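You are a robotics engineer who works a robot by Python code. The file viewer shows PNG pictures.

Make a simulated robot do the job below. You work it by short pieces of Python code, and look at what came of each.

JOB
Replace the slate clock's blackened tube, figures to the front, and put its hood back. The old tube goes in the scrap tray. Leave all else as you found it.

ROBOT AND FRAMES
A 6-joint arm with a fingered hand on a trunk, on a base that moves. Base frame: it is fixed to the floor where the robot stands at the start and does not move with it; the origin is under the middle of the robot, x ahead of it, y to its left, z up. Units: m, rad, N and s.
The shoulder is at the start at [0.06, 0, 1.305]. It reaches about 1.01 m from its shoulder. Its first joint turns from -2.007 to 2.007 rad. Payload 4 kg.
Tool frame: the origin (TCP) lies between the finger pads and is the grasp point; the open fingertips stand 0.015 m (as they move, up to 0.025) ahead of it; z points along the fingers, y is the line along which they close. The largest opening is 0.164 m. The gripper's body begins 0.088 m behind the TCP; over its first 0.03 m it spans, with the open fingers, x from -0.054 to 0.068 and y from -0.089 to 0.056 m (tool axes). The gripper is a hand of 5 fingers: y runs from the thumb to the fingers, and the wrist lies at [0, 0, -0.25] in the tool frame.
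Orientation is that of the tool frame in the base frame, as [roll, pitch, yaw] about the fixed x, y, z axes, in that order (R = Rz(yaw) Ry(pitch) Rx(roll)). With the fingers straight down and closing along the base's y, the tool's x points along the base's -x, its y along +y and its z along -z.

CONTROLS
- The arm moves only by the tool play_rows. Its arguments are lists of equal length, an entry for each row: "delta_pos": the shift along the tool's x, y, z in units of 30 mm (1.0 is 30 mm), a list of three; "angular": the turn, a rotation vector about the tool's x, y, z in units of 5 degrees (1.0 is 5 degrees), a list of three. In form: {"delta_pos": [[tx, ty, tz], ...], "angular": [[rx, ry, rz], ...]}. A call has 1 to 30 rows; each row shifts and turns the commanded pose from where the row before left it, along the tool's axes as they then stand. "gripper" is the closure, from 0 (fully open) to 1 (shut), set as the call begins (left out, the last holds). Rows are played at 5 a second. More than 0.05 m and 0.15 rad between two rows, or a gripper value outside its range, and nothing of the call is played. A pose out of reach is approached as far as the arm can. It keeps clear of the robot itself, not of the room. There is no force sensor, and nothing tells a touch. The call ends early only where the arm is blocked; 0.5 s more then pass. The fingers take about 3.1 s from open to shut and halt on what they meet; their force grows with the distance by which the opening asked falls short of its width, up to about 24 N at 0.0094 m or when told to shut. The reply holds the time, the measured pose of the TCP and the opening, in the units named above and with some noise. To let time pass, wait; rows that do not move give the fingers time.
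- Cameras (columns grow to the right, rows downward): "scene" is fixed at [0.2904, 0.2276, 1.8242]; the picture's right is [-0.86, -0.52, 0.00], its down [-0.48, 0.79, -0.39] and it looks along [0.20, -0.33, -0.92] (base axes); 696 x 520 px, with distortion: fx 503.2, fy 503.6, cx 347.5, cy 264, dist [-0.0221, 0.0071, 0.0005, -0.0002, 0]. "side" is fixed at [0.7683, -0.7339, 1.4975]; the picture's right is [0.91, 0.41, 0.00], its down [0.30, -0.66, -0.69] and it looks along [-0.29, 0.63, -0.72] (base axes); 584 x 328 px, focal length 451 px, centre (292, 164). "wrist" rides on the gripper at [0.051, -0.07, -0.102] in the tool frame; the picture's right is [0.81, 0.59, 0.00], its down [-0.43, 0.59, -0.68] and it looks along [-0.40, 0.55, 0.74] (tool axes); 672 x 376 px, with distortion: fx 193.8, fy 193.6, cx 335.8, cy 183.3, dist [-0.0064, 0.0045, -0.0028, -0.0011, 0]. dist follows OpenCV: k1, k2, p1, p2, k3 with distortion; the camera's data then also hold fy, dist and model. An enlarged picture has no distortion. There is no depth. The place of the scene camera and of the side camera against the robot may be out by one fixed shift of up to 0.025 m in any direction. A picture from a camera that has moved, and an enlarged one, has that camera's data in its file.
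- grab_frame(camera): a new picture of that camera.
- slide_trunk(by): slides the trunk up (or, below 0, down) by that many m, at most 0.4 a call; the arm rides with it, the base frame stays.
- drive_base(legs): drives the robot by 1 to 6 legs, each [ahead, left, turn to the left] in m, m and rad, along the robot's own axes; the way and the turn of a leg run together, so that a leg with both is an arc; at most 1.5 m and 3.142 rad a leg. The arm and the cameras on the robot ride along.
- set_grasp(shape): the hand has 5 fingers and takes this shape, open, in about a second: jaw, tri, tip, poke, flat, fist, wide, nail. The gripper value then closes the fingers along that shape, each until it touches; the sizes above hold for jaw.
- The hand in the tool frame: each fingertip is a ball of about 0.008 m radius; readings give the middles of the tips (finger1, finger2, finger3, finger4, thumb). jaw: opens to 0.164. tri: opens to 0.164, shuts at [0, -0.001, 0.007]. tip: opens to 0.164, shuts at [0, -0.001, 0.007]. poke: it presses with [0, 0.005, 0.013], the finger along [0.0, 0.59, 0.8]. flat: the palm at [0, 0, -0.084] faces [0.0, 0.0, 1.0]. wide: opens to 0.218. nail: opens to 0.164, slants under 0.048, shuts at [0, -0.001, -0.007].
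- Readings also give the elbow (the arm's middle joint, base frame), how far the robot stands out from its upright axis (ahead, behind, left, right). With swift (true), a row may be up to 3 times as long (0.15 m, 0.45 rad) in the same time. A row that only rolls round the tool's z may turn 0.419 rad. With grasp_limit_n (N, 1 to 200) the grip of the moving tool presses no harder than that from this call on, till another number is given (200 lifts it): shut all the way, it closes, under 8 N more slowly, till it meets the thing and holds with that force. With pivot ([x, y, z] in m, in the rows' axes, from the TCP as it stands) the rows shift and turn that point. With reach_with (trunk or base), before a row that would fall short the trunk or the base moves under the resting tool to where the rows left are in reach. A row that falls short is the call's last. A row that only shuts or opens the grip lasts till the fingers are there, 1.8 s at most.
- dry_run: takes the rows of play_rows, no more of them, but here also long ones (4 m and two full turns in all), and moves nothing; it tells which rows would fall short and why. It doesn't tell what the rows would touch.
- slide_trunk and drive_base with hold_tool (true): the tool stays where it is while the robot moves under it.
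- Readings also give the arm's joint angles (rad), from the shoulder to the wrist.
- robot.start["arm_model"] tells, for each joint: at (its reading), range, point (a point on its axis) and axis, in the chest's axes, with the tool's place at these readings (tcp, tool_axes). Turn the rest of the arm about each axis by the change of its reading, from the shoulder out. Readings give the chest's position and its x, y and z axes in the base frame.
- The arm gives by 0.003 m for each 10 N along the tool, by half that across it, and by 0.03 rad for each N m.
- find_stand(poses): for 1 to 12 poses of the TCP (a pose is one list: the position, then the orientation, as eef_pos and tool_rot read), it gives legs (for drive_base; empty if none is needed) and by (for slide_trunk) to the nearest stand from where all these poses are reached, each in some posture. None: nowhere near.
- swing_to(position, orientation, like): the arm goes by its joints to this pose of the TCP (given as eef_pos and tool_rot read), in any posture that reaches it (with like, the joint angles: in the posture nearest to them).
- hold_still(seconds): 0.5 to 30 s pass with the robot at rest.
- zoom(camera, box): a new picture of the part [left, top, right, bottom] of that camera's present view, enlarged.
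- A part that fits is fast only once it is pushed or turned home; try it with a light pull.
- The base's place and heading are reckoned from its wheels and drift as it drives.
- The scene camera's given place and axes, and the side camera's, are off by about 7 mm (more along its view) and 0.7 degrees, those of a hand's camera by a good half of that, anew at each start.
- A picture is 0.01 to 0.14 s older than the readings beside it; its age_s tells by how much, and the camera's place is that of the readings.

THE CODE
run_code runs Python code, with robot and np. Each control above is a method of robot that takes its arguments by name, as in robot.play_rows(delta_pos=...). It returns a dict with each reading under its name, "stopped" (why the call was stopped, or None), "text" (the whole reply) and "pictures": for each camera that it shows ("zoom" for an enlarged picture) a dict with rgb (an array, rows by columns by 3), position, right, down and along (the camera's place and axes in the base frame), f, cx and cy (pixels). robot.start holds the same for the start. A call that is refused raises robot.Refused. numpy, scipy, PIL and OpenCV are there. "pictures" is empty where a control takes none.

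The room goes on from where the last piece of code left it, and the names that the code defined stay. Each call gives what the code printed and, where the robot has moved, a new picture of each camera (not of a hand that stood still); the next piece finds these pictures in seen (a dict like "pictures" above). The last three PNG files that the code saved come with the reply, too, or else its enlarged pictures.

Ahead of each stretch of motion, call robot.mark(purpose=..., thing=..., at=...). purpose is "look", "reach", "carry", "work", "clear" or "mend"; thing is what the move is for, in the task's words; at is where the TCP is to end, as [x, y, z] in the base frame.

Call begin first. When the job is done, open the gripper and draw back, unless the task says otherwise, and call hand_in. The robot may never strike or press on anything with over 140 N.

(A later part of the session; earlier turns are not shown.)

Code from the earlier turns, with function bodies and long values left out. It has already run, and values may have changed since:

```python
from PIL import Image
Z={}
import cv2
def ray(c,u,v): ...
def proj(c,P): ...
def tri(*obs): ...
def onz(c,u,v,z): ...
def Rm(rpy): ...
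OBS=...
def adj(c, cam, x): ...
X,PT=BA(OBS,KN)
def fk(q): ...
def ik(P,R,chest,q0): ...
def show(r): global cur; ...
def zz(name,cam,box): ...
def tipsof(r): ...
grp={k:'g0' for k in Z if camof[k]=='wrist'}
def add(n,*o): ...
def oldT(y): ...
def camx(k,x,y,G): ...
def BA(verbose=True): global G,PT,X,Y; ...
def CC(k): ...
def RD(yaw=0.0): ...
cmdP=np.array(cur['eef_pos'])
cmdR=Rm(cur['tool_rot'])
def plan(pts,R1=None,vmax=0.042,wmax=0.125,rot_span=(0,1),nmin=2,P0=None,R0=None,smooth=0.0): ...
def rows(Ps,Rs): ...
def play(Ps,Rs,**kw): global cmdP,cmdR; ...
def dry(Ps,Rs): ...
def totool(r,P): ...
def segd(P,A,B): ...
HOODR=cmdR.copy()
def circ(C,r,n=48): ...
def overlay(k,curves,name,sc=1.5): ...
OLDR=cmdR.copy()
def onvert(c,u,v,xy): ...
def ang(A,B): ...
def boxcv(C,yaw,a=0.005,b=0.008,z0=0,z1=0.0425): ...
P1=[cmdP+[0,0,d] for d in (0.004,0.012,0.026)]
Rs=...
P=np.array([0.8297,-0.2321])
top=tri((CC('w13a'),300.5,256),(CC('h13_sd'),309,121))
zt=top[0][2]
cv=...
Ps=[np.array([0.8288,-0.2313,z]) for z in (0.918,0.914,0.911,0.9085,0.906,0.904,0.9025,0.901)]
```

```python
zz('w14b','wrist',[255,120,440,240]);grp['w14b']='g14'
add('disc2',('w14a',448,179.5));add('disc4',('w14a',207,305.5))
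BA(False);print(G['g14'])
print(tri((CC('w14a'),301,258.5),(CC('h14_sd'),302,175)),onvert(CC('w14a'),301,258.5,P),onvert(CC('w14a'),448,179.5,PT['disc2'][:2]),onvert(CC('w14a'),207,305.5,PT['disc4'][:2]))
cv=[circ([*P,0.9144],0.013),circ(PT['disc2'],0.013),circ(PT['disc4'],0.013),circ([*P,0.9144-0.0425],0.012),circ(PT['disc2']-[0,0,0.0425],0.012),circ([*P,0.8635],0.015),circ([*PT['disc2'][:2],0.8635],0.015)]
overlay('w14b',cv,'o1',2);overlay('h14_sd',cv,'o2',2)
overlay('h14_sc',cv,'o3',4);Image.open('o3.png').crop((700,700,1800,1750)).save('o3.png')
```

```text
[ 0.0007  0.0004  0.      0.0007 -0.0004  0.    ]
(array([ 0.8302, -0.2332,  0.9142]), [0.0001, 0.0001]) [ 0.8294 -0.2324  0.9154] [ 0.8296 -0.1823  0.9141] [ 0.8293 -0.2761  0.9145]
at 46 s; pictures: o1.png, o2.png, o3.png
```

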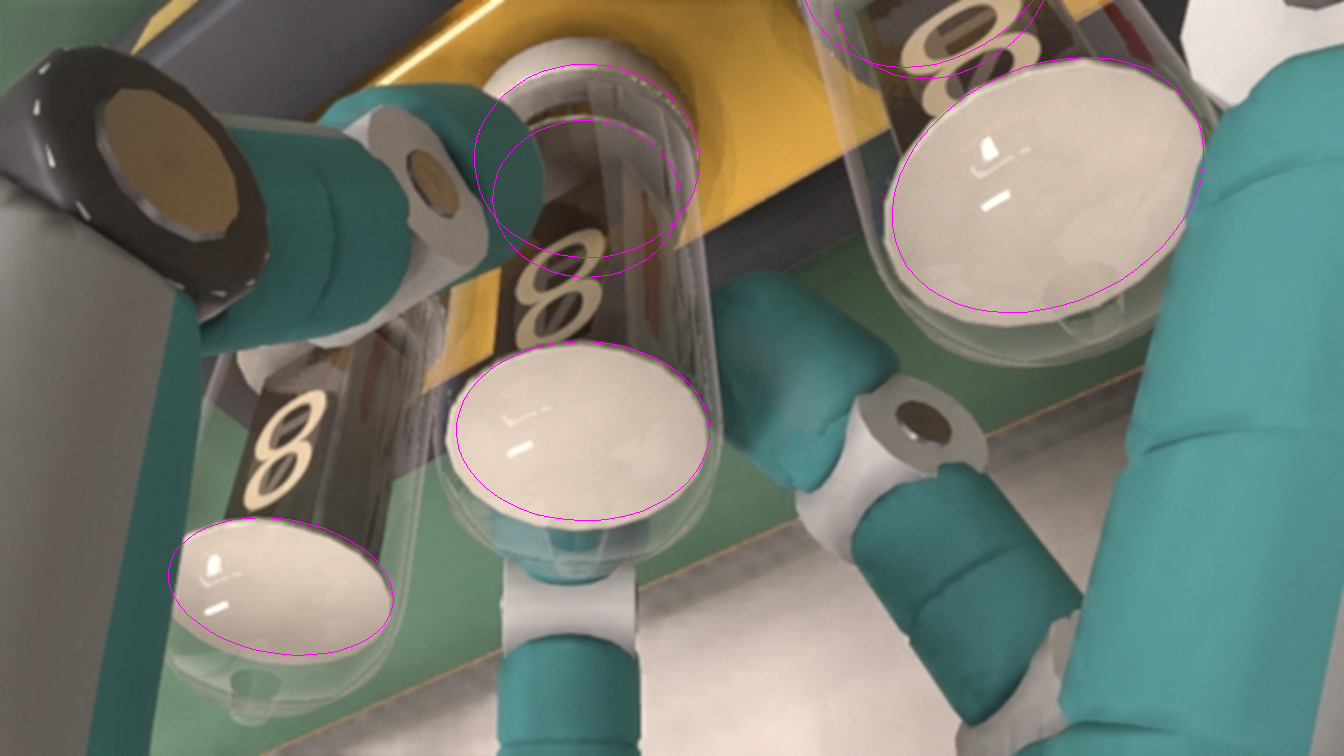

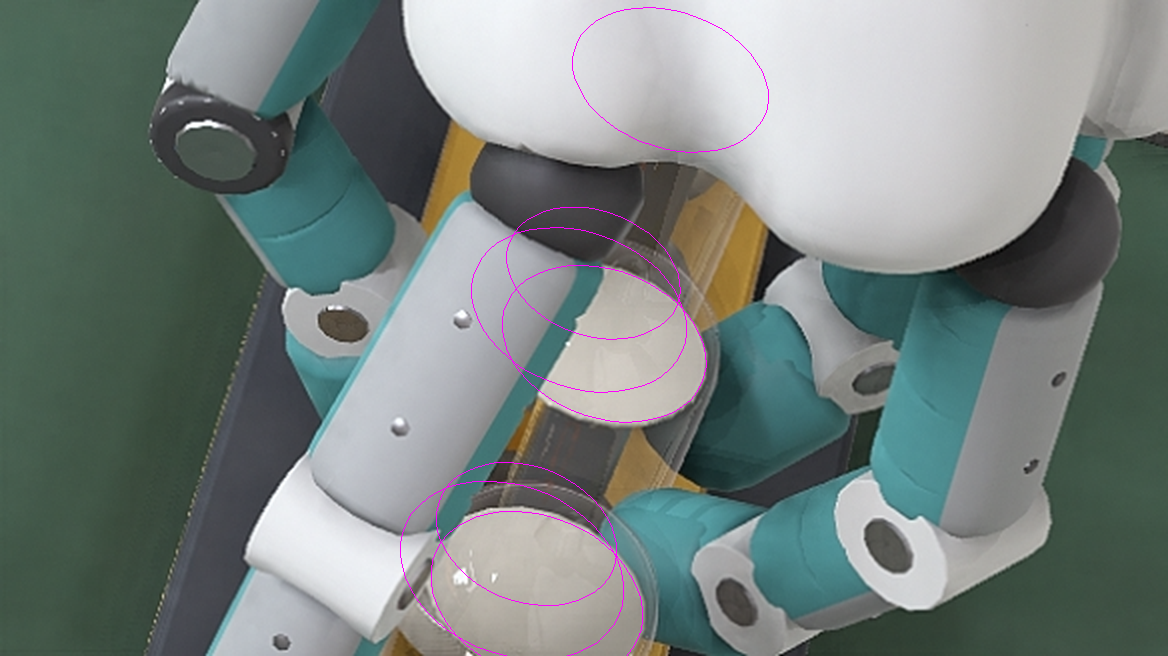

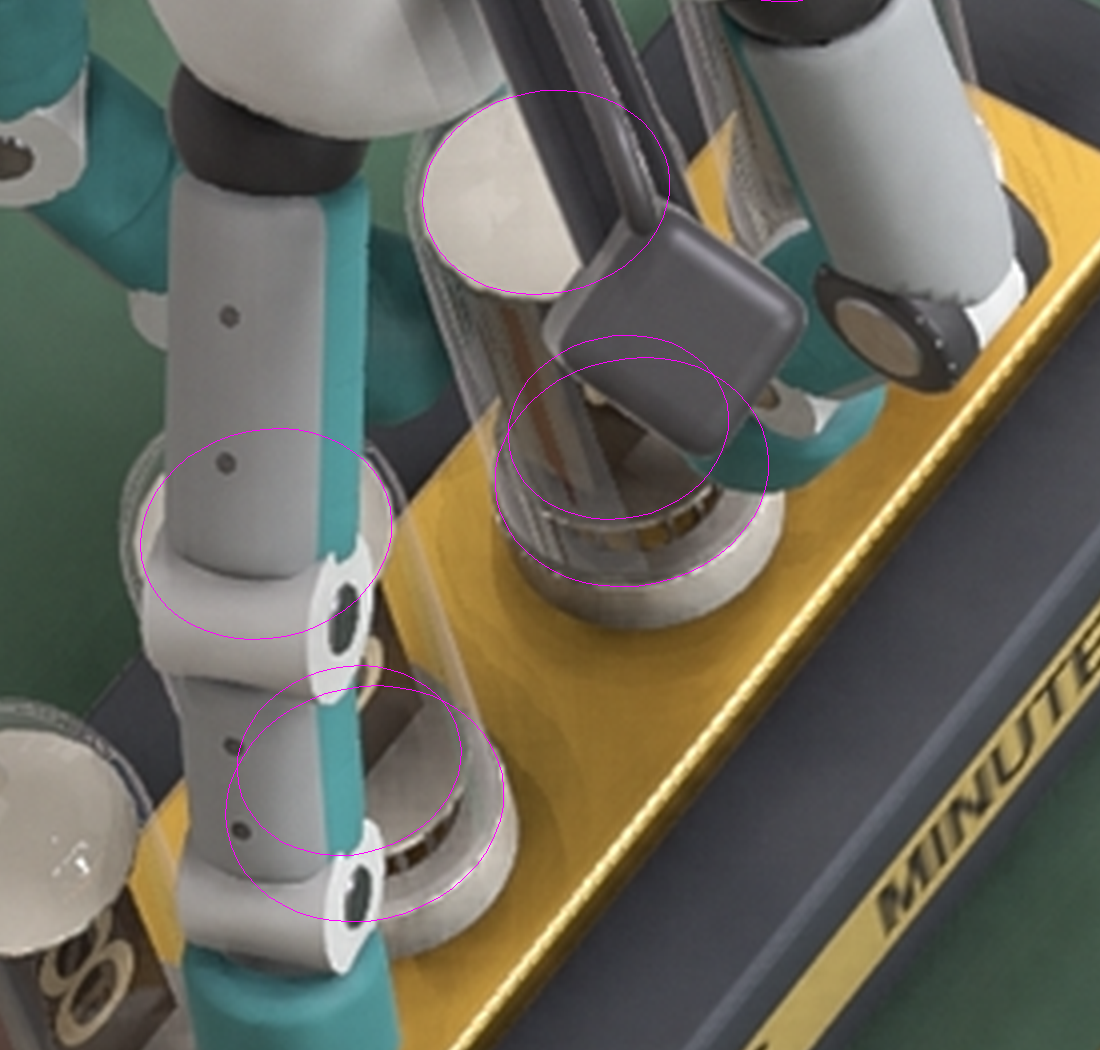

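```python
robot.mark(purpose='work',thing='the new tube',at=[0.8295,-0.2322,0.905])
Ps=[np.array([0.8288,-0.2313,z]) for z in (0.8995,0.8992,0.901,0.9035,0.9048)]
r=play(Ps,[cmdR]*len(Ps))
S15=cur
zz('w15b','wrist',[255,120,440,240]);grp['w15b']='g15'
zz('h15_sd','side',[420,185,490,239])
zz('h15_sc','scene',[200,110,316,210])
def shift(k1,k2,box):
    l,t,r_,b=box
    A=cv2.cvtColor(Z[k1]['rgb'],cv2.COLOR_RGB2GRAY).astype(np.float32);B=cv2.cvtColor(Z[k2]['rgb'],cv2.COLOR_RGB2GRAY).astype(np.float32)
    m=14;res=cv2.matchTemplate(B[t-m:b+m,l-m:r_+m],A[t:b,l:r_],cv2.TM_CCOEFF_NORMED);_,mx,_,(x,y)=cv2.minMaxLoc(res)
    def sp(a,b,c): return 0.5*(a-c)/(a-2*b+c)
    dx=sp(*res[y,x-1:x+2]) if 0<x<2*m else 0;dy=sp(*res[y-1:y+2,x]) if 0<y<2*m else 0
    return round(x-m+dx,2),round(y-m+dy,2),round(mx,3)
print('wrist new disc',shift('w14b','w15b',(225,160,355,270)),'tube2',shift('w14b','w15b',(440,30,590,170)),'tube4',shift('w14b','w15b',(110,190,205,340)))
print('side new disc',shift('h14_sd','h15_sd',(300,150,358,218)),'palm',shift('h14_sd','h15_sd',(235,60,330,130)),'tube4',shift('h14_sd','h15_sd',(230,245,325,310)))
print('scene new disc',shift('h14_sc','h15_sc',(276,200,305,255)),'cam',shift('h14_sc','h15_sc',(315,228,375,285)))
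```

```text
t 47.6 stopped None pos [0.8279, -0.2319, 0.9026] rot [3.14, 0.003, 1.562] gap 0.026
 tips [[0.0891, -0.029, 0.005], [0.0117, 0.0172, 0.0057], [-0.0114, 0.0159, 0.0066], [-0.0895, -0.0288, 0.0048], [-0.0002, -0.0191, 0.0063]]
 q [0.159, 1.119, 0.0, 1.272, -0.003, 0.747, -0.147] base [0.1366, -0.1285, -0.0] chest [0.138, -0.1323, 1.304]
 cmd [ 0.8288 -0.2313  0.9048] meas-cmd [-0.0009 -0.0006 -0.0022] rot err [-0.003  -0.0016 -0.0048]
wrist new disc (np.float32(0.07), np.float32(-1.24), 0.997) tube2 (np.float32(-0.48), np.float32(-1.03), 0.995) tube4 (np.float32(0.41), np.float32(-0.89), 0.995)
side new disc (np.float32(-0.0), np.float32(-0.0), 0.999) palm (np.float32(1.26), np.float32(-0.32), 0.994) tube4 (np.float32(0.03), np.float32(0.0), 0.999)
scene new disc (np.float32(-0.08), np.float32(-0.02), 0.998) cam (np.float32(-0.19), np.float32(-0.22), 0.977)
at 48 s; pictures: scene, wrist, side, 109_zoom.png, 110_zoom.png, 111_zoom.png
```

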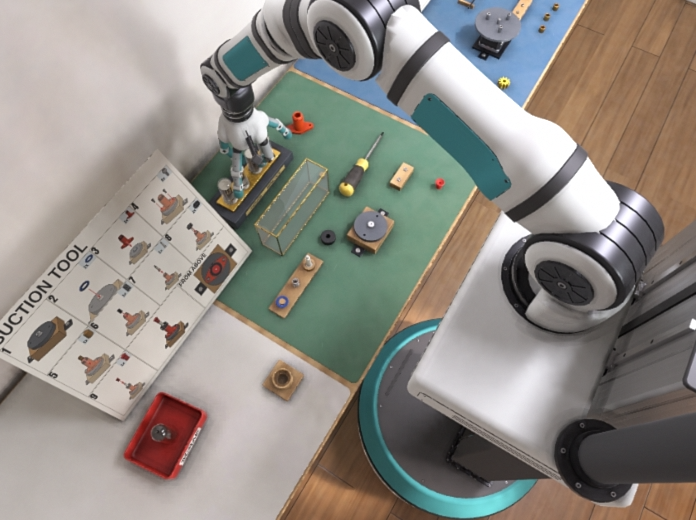

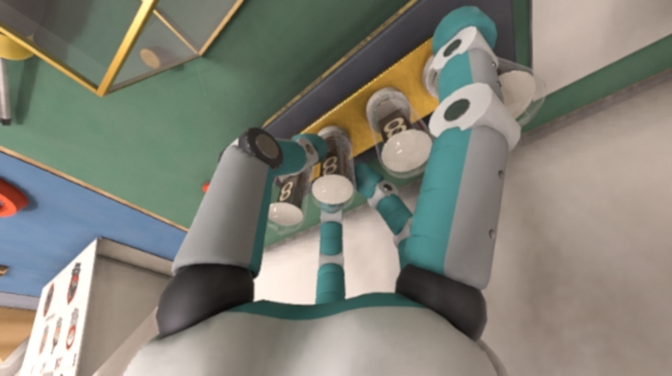

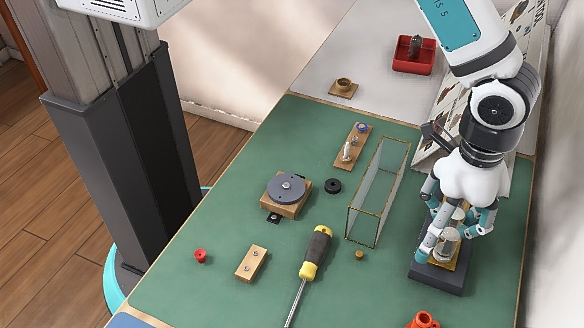

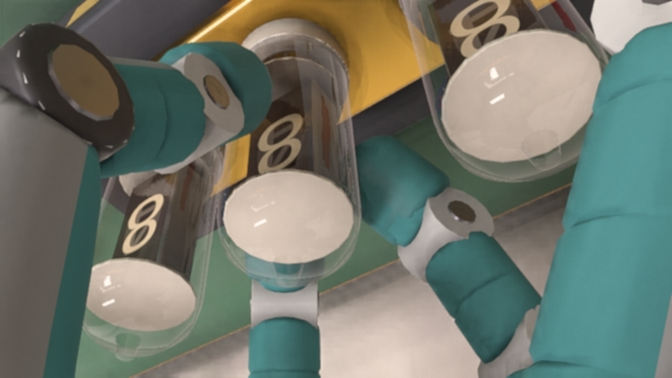

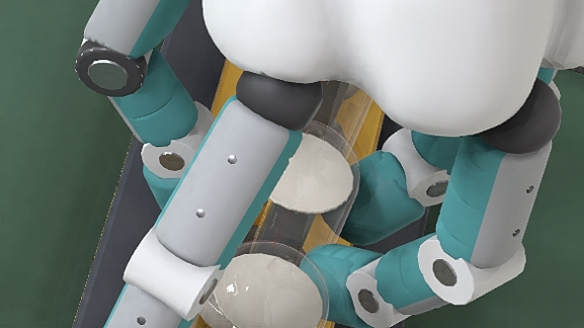

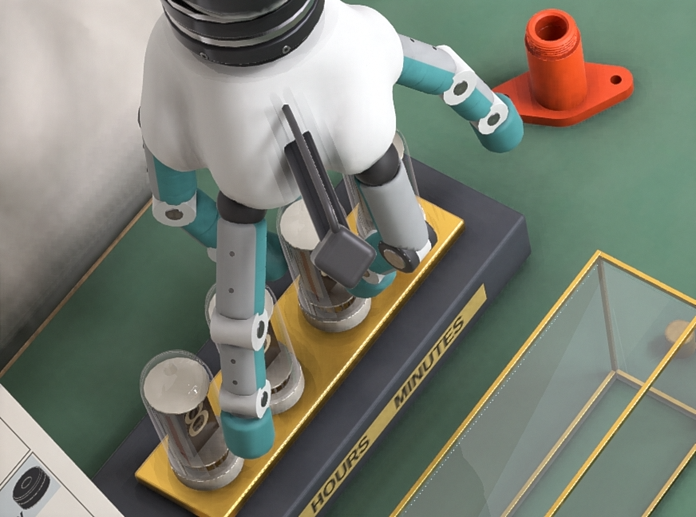

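```python
zz('p_sc','scene',[240,150,356,262]);zz('p_sd','side',[325,130,430,255])
add('pFM',('h6_sc',501,225),('h6_sd',126,137),('w6a',0,0));OBS['pFM'].pop()
add('pBM',('h6_sc',435,191),('h6_sd',191,158));add('pFH',('h6_sc',339,443));add('pBH',('h6_sc',268,404),('h6_sd',252,7))
for n in['pFM','pBM','pBH']: print(n,tri(*[(CC(k),u,v) for k,u,v in OBS[n]]))
print(onz(CC('h6_sc'),339,443,0.9105))
for n,p,q in[('bFM',(506,297),(119,201)),('bBM',(443,266),(179,221))]: print(n,tri((CC('h6_sc'),*p),(CC('h6_sd'),*q)))
print('deck',[onz(CC('c9_sc'),*p,0.8555) for p in[(481,167),(104,456),(203,513)]],[onz(CC('c9_sd'),p[0]/2,p[1]/2,0.8555) for p in[(404,541),(577,601),(540,83),(691,127)]])
```

```text
pFM (array([ 0.667 , -0.2849,  0.9082]), [0.0002, 0.0002])
pBM (array([ 0.7201, -0.2847,  0.9086]), [0.0008, 0.0008])
pBH (array([ 0.7216, -0.095 ,  0.908 ]), [0.0001, 0.0001])
[ 0.6665 -0.0946  0.9105]
bFM (array([ 0.6676, -0.2843,  0.8187]), [0.0005, 0.0005])
bBM (array([ 0.721 , -0.2829,  0.8185]), [0.0009, 0.0009])
deck [array([ 0.8052, -0.2964,  0.8555]), array([ 0.8523, -0.1165,  0.8555]), array([ 0.8061, -0.1159,  0.8555])] [array([ 0.8058, -0.2987,  0.8555]), array([ 0.8519, -0.2982,  0.8555]), array([ 0.8068, -0.1172,  0.8555]), array([ 0.8527, -0.1167,  0.8555])]
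at 48 s; pictures: 113_zoom.png, 114_zoom.png
```

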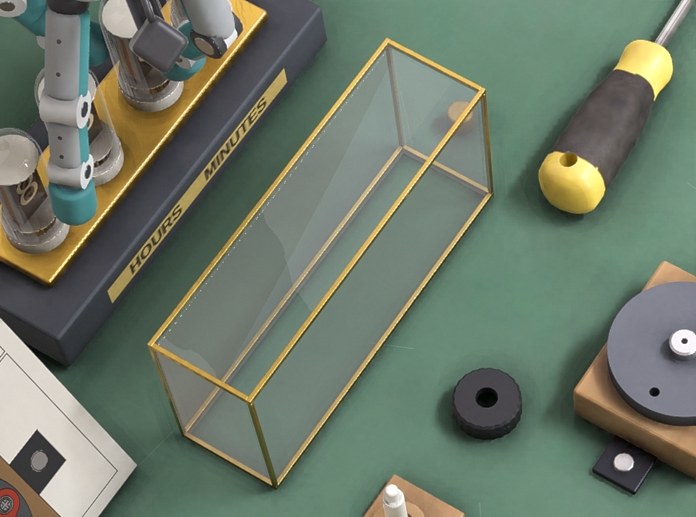

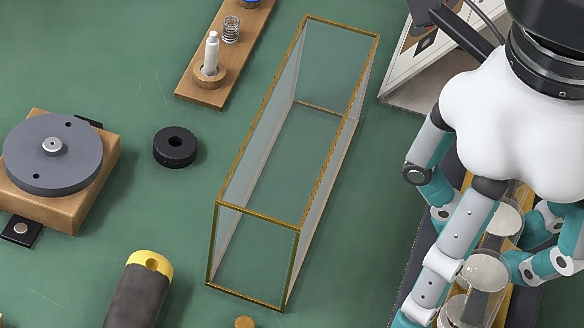

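```python
for k in['pFM','pBM','pFH','pBH']: OBS.pop(k,None)
robot.mark(purpose='clear',thing='the new tube',at=[0.829,-0.232,0.95])
r=play([cmdP],[cmdR],gripper=0.68)
robot.mark(purpose='reach',thing="the clock's hood",at=[0.698,-0.190,0.901])
Ps,Rs=plan([[0.828,-0.2313,0.948],[0.79,-0.221,0.978],[0.725,-0.199,0.972],[0.698,-0.1898,0.938],[0.6973,-0.1896,0.9012]],HOODR,vmax=0.03)
r=play(Ps,Rs,gripper=0.50)
S16=cur
zz('w16a','wrist',[200,20,520,260]);grp['w16a']='g16'
zz('c16_sd','side',[395,170,515,280])
zz('c16_sc','scene',[200,125,316,212])
```

```text
t 49.3 stopped None pos [0.8283, -0.2332, 0.9052] rot [3.138, 0.003, 1.562] gap 0.0519
 tips [[0.1127, -0.0373, -0.0115], [0.0198, 0.0272, 0.0061], [-0.0197, 0.0274, 0.0057], [-0.1101, -0.0355, -0.0078], [-0.0001, -0.0339, 0.0072]]
 q [0.159, 1.115, 0.0, 1.274, -0.003, 0.747, -0.147] base [0.1366, -0.1285, -0.002] chest [0.1378, -0.1323, 1.3041]
 cmd [ 0.8288 -0.2313  0.9048] meas-cmd [-0.0005 -0.0019  0.0004] rot err [-0.003  -0.0036 -0.0048]
t 51.9 stopped None pos [0.6989, -0.1899, 0.9005] rot [3.138, 0.003, 1.562] gap 0.081
 tips [[0.1127, -0.0373, -0.0115], [0.0285, 0.04, 0.0064], [-0.0287, 0.0404, 0.0062], [-0.1122, -0.0379, -0.0108], [0.0002, -0.0491, 0.0066]]
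 q [0.115, 0.876, 0.0, 1.826, -0.007, 0.435, -0.101] base [0.1366, -0.1285, -0.002] chest [0.1381, -0.1318, 1.3063]
 cmd [ 0.6973 -0.1896  0.9012] meas-cmd [ 0.0016 -0.0003 -0.0007] rot err [-0.003  -0.0036 -0.0028]
at 52 s; pictures: scene, wrist, side, 117_zoom.png, 118_zoom.png, 119_zoom.png
```

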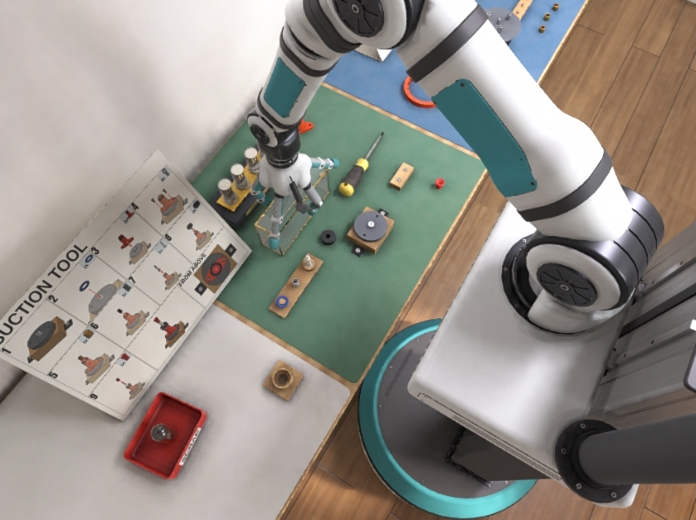

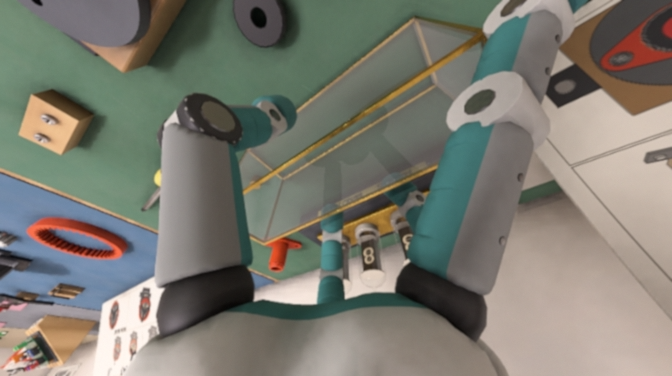

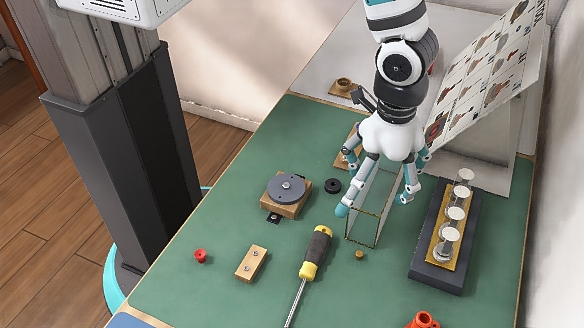

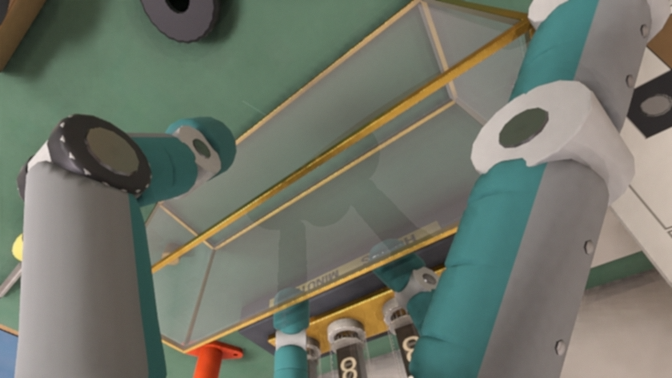

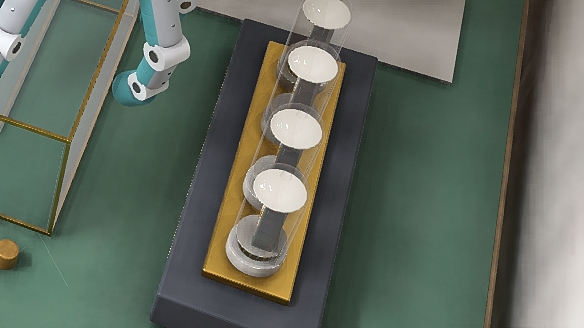

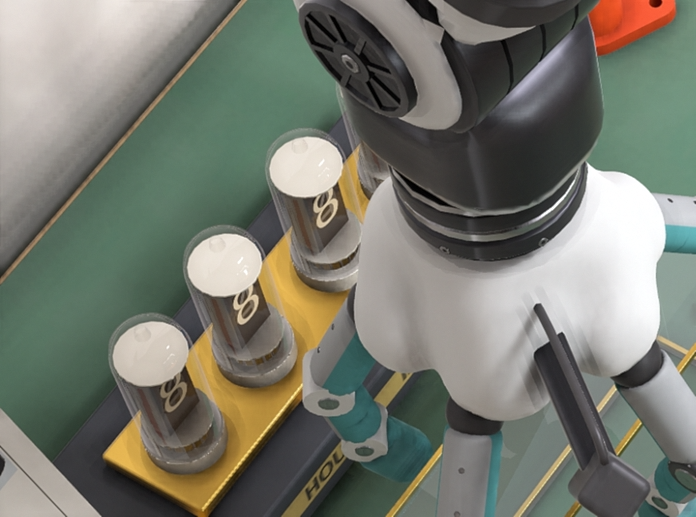

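```python
print('new disc',tri((CC('c16_sc'),306,167),(CC('c16_sd'),296,129.5)),'disc2',tri((CC('c16_sc'),224,265),(CC('c16_sd'),313,64.5)))
r=play([cmdP],[cmdR],gripper=1.0,grasp_limit_n=12)
robot.mark(purpose='carry',thing="the clock's hood",at=[0.833,-0.208,0.933])
Ps,Rs=plan([[0.698,-0.190,0.96],[0.725,-0.196,1.022],[0.785,-0.205,1.042],[0.8326,-0.2073,1.028]],vmax=0.035)
r=play(Ps,Rs)
S17=cur
zz('w17a','wrist',[200,20,520,260]);grp['w17a']='g17'
zz('h17_sd','side',[390,130,560,300])
zz('h17_sc','scene',[180,90,320,225])
```

```text
new disc (array([ 0.8296, -0.2322,  0.9138]), [0.0001, 0.0001]) disc2 (array([ 0.8298, -0.1822,  0.9139]), [0.0002, 0.0002])
t 53.6 stopped None pos [0.6987, -0.1898, 0.9008] rot [3.138, 0.003, 1.562] gap 0.0573
 tips [[0.1069, -0.0352, -0.0061], [0.0207, 0.0314, 0.0062], [-0.021, 0.03, 0.0063], [-0.1053, -0.0347, -0.0054], [-0.0004, -0.0355, 0.0063]]
 q [0.115, 0.876, 0.0, 1.826, -0.005, 0.435, -0.101] base [0.1366, -0.1285, -0.002] chest [0.138, -0.1317, 1.3063]
 cmd [ 0.6973 -0.1896  0.9012] meas-cmd [ 0.0014 -0.0002 -0.0004] rot err [-0.003  -0.0036 -0.0028]
t 56.1 stopped None pos [0.8336, -0.2082, 1.0287] rot [3.14, 0.003, 1.562] gap 0.0571
 tips [[0.1054, -0.0348, -0.0047], [0.0224, 0.031, 0.0058], [-0.021, 0.03, 0.0063], [-0.105, -0.0346, -0.0035], [-0.0004, -0.0355, 0.0063]]
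 q [0.12, 0.88, 0.0, 1.36, -0.003, 0.897, -0.108] base [0.1366, -0.1285, -0.002] chest [0.1386, -0.1318, 1.3063]
 cmd [ 0.8326 -0.2073  1.028 ] meas-cmd [ 0.001  -0.0009  0.0007] rot err [-0.003  -0.0016 -0.0028]
at 56 s; pictures: scene, wrist, side, 123_zoom.png, 124_zoom.png, 125_zoom.png
```

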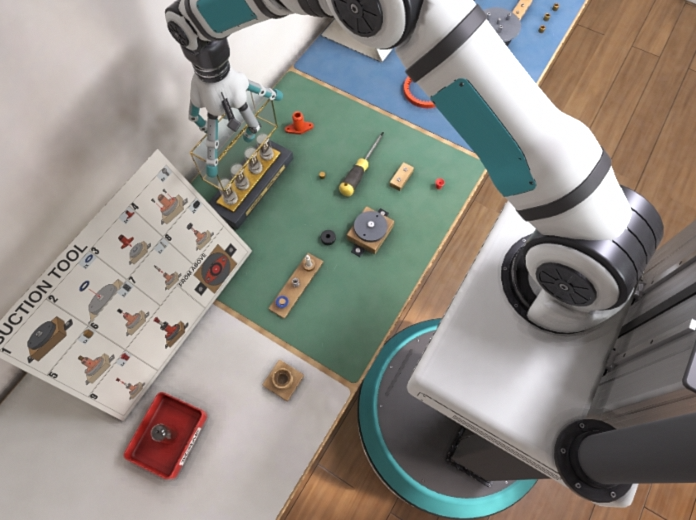

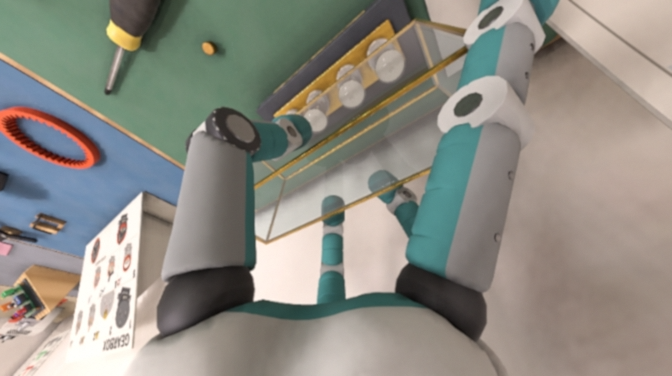

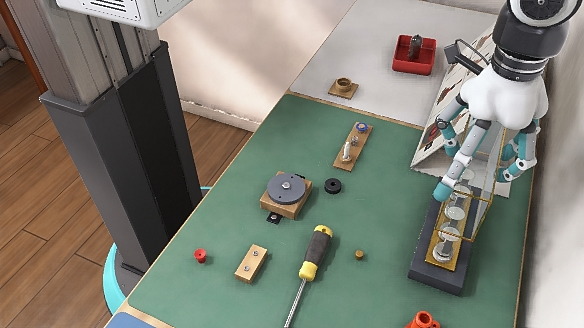

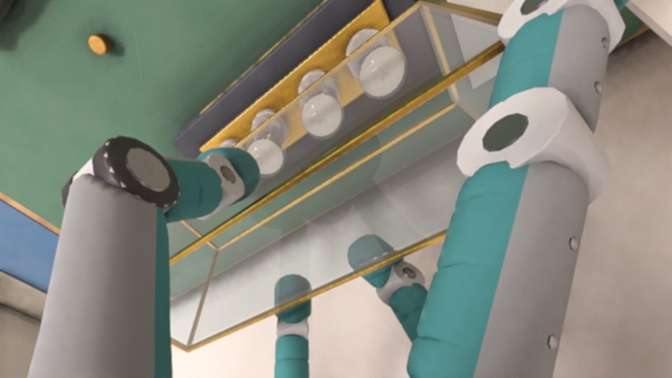

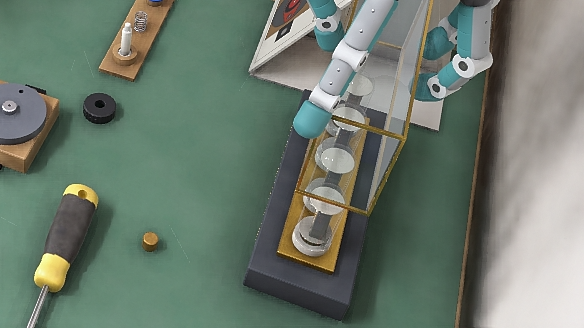

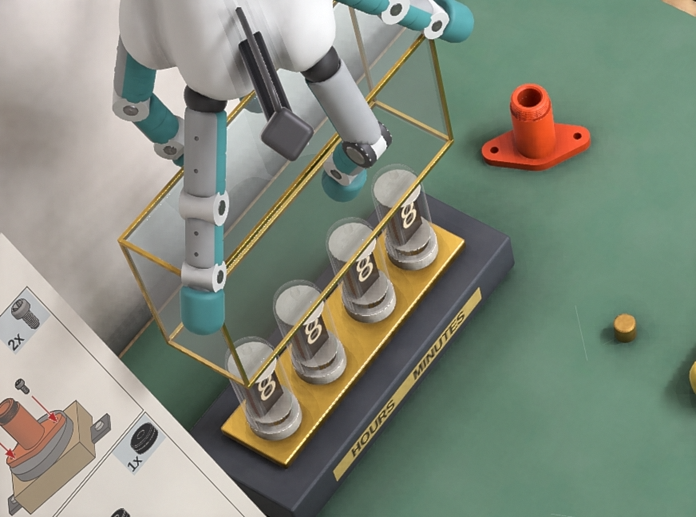

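```python
FM=tri((CC('h17_sc'),452,140),(CC('h17_sd'),296,191));BM=tri((CC('h17_sc'),373,102),(CC('h17_sd'),368,213))
print(FM,BM)
zb=FM[0][2]
print('FH',onz(CC('h17_sc'),247,387,zb),'BH',onz(CC('h17_sc'),169,343,zb))
print('before: FH',onz(CC('h4_sc'),244,376,0.9555),'BH',onz(CC('h4_sc'),165,333,0.9555),'FM',onz(CC('h4_sc'),451,128,0.9555))
for b in [(195,225,240,270),(395,18,470,100),(172,325,215,360)]: print(shift('w4a','w17a',b))
```

```text
(array([ 0.8033, -0.3021,  0.9454]), [0.0001, 0.0001]) (array([ 0.8565, -0.3008,  0.9461]), [0.0003, 0.0003])
FH [ 0.8047 -0.1123  0.9454] BH [ 0.8572 -0.1128  0.9454]
before: FH [ 0.8043 -0.1131  0.9555] BH [ 0.8565 -0.1129  0.9555] FM [ 0.8028 -0.3027  0.9555]
(np.float32(2.73), np.float32(2.12), 0.663)
(np.float32(1.48), np.float32(5.12), 0.936)
(np.float32(1.02), np.float32(0.79), 0.991)
at 56 s; pictures: none, as the robot has not moved
```

```python
robot.mark(purpose='carry',thing="the clock's hood",at=[0.832,-0.208,0.932])
xy=[0.8318,-0.2075]
Ps=[np.array(xy+[z]) for z in (1.021,1.006,0.988,0.970,0.955,0.945,0.939,0.935,0.932)]
r=play(Ps,[cmdR]*len(Ps))
S18=cur
zz('w18a','wrist',[200,20,520,260]);grp['w18a']='g18'
zz('h18_sd','side',[390,130,560,300])
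zz('h18_sc','scene',[180,90,320,225])
for nm,k1,k2,b in[('side rim','h3_sd','h18_sd',(265,235,345,290)),('scene rim H','h3_sc','h18_sc',(200,435,300,485)),('scene rim M','h3_sc','h18_sc',(450,170,485,255)),('top BH','h3_sc','h18_sc',(160,325,200,375))]: print(nm,shift(k1,k2,b))
```

```text
t 58.2 stopped None pos [0.8323, -0.2077, 0.9337] rot [3.138, 0.005, 1.562] gap 0.0576
 tips [[0.1054, -0.0348, -0.0047], [0.0224, 0.031, 0.0058], [-0.0219, 0.0305, 0.0059], [-0.1046, -0.0355, -0.0031], [-0.0004, -0.0355, 0.0063]]
 q [0.12, 1.058, 0.0, 1.304, -0.005, 0.775, -0.106] base [0.1366, -0.1285, -0.0] chest [0.1386, -0.1317, 1.3064]
 cmd [ 0.8318 -0.2075  0.932 ] meas-cmd [ 0.0005 -0.0002  0.0017] rot err [-0.005  -0.0036 -0.0028]
side rim (np.float32(0.81), np.float32(0.72), 0.807)
scene rim H (np.float32(0.03), np.float32(-0.96), 0.95)
scene rim M (np.float32(-0.07), np.float32(-1.07), 0.925)
top BH (np.float32(0.99), np.float32(-2.23), 0.978)
at 58 s; pictures: scene, wrist, side, 128_zoom.png, 129_zoom.png, 130_zoom.png
```

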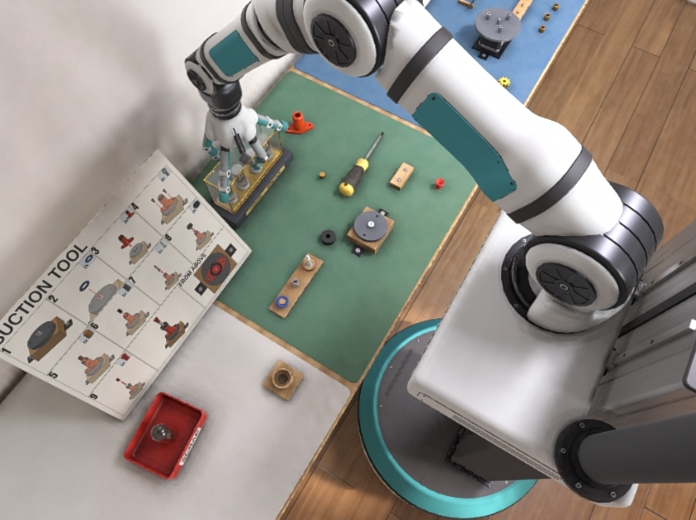

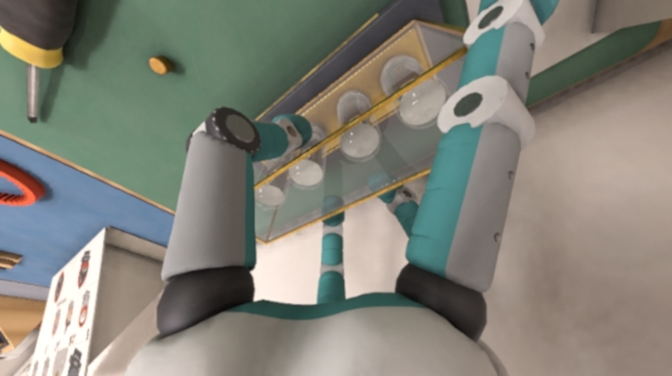

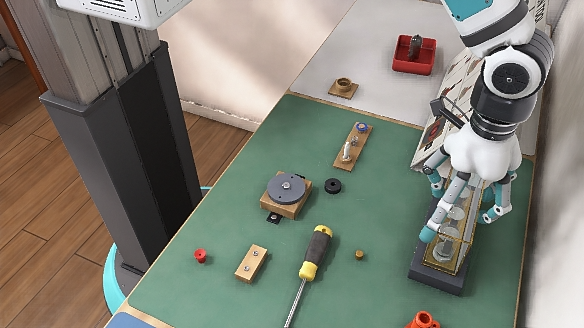

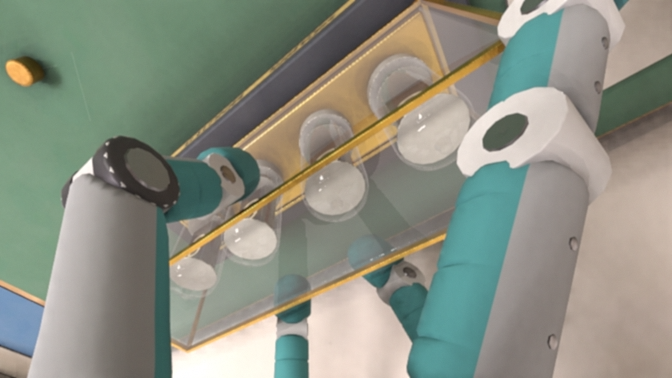

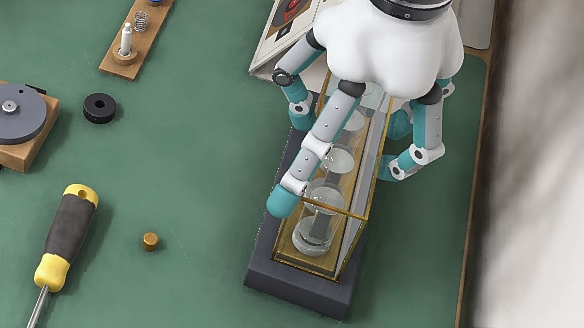

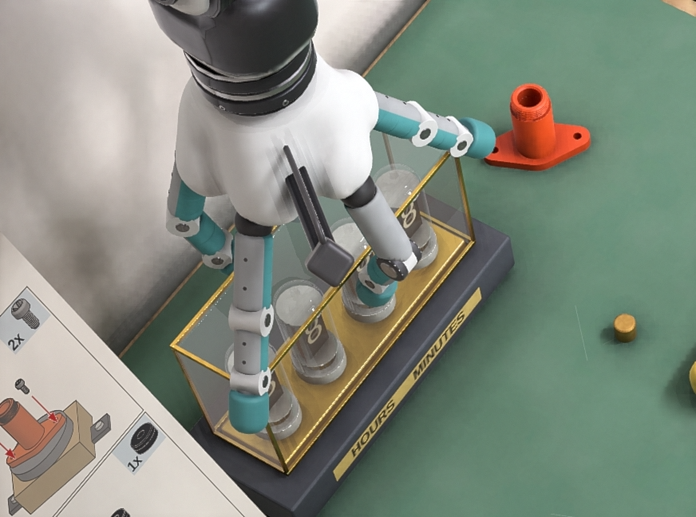

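```python
robot.mark(purpose='clear',thing="the clock's hood",at=[0.60,-0.30,1.08])
r=play([cmdP],[cmdR],gripper=0.52)
Ps,Rs=plan([[0.831,-0.208,0.985],[0.77,-0.235,1.05],[0.60,-0.30,1.08]],vmax=0.04)
r=play(Ps,Rs,gripper=0.0)
zz('f_sc','scene',[190,105,310,235]);zz('f_sd','side',[395,140,515,305]);zz('f_tray','side',[320,20,455,105])
for nm,k1,k2,b in[('sc top H','clock_sc','f_sc',(150,285,200,330)),('sc rim','clock_sc','f_sc',(255,395,310,445)),('sc top M','clock_sc','f_sc',(360,35,470,110)),('slate','clock_sc','f_sc',(485,165,530,230)),('sd rim','clock_sd','f_sd',(255,230,340,275)),('sd top','clock_sd','f_sd',(325,16,405,50))]: print(nm,shift(k1,k2,b))
A=Z['sc0']['rgb'];B=robot.grab_frame(camera='side')['pictures']['side']['rgb']
Image.fromarray(np.vstack([Z['sd0']['rgb'],B])).resize((876,984),Image.LANCZOS).save('cmp.png')
Image.fromarray(Z['f_sc']['rgb']).save('f_sc.png');Image.fromarray(Z['f_tray']['rgb']).save('f_tray.png')
```

```text
t 59.8 stopped None pos [0.8327, -0.2087, 0.9314] rot [3.138, 0.003, 1.562] gap 0.0786
 tips [[0.1125, -0.0366, -0.0108], [0.0279, 0.0383, 0.0063], [-0.028, 0.0368, 0.0058], [-0.1117, -0.036, -0.0113], [-0.0001, -0.0465, 0.0067]]
 q [0.12, 1.058, 0.0, 1.304, -0.003, 0.773, -0.108] base [0.1366, -0.1286, -0.002] chest [0.1386, -0.1319, 1.3063]
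 cmd [ 0.8318 -0.2075  0.932 ] meas-cmd [ 0.0009 -0.0012 -0.0006] rot err [-0.003  -0.0036 -0.0028]
t 62.4 stopped None pos [0.6011, -0.3006, 1.0806] rot [3.136, 0.003, 1.564] gap 0.1639
 tips [[0.1133, -0.0359, -0.0105], [0.0537, 0.0736, 0.0072], [-0.053, 0.0729, 0.0069], [-0.1129, -0.0356, -0.0099], [0.0004, -0.0894, 0.0072]]
 q [0.396, 0.344, 0.0, 2.131, 0.0, 0.661, -0.387] base [0.1366, -0.1285, -0.0] chest [0.1367, -0.1326, 1.3057]
 cmd [ 0.6  -0.3   1.08] meas-cmd [ 0.0011 -0.0006  0.0006] rot err [-0.003  -0.0056 -0.0008]
sc top H (np.float32(-0.04), np.float32(-1.95), 0.989)
sc rim (np.float32(0.22), np.float32(-1.49), 0.888)
sc top M (np.float32(-0.4), np.float32(-1.91), 0.969)
slate (np.float32(-0.02), np.float32(-0.04), 0.987)
sd rim (np.float32(0.74), np.float32(1.02), 0.852)
sd top (np.float32(0.83), np.float32(0.91), 0.874)
at 62 s; pictures: scene, wrist, side, cmp.png, f_sc.png, f_tray.png
```

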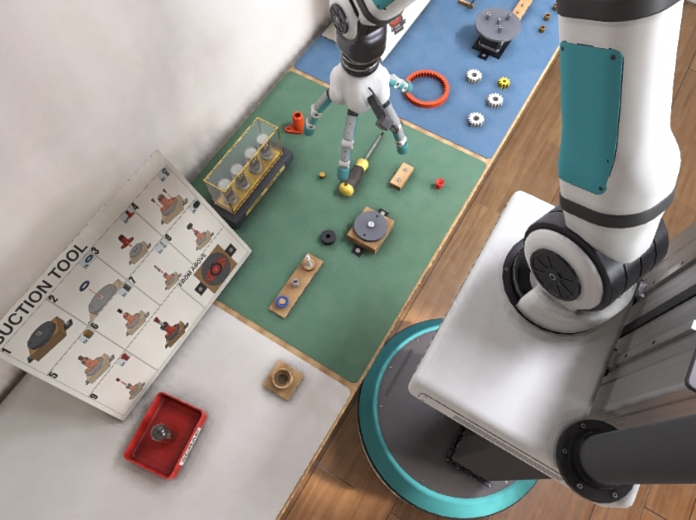

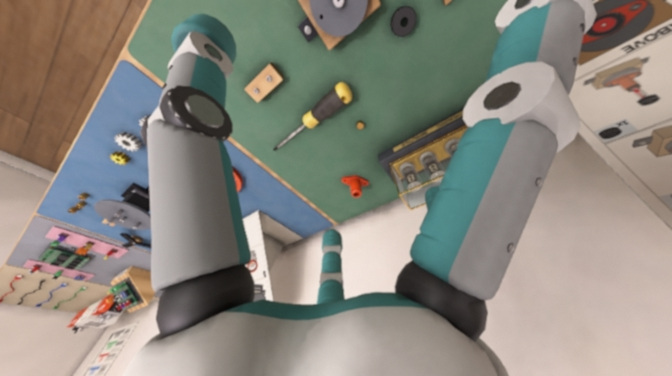

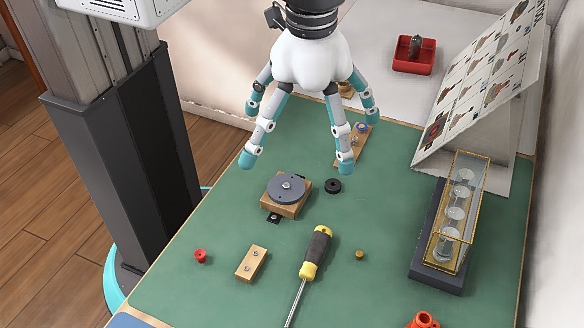

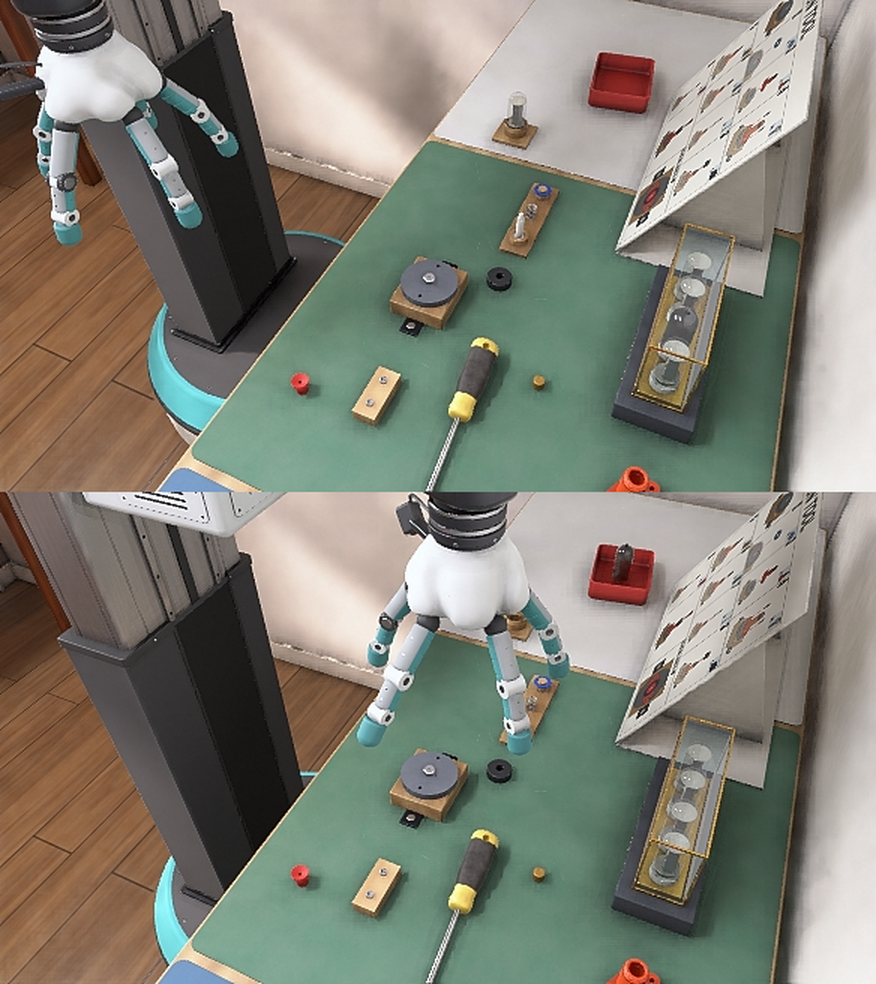

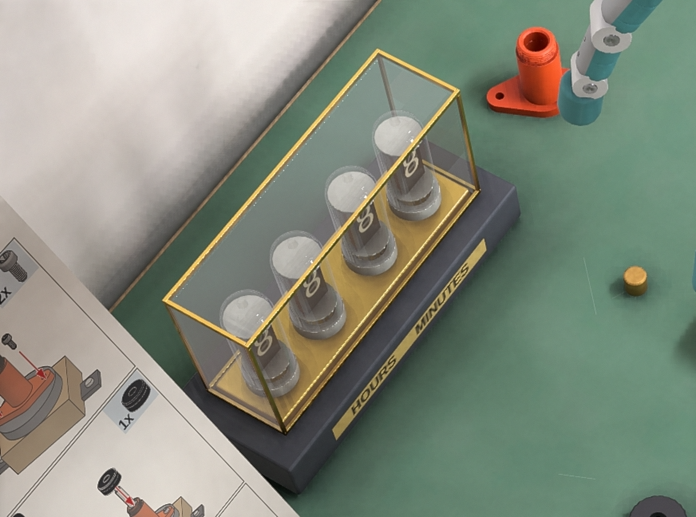

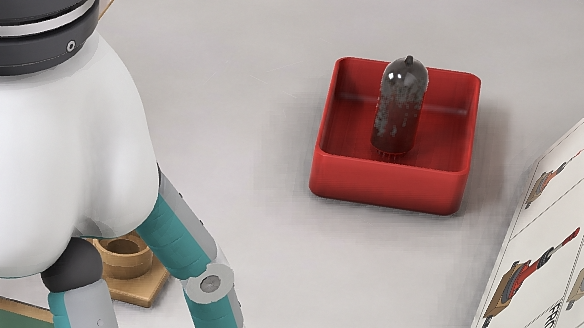

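Request:
hand_in()

```text
Handed in.
```

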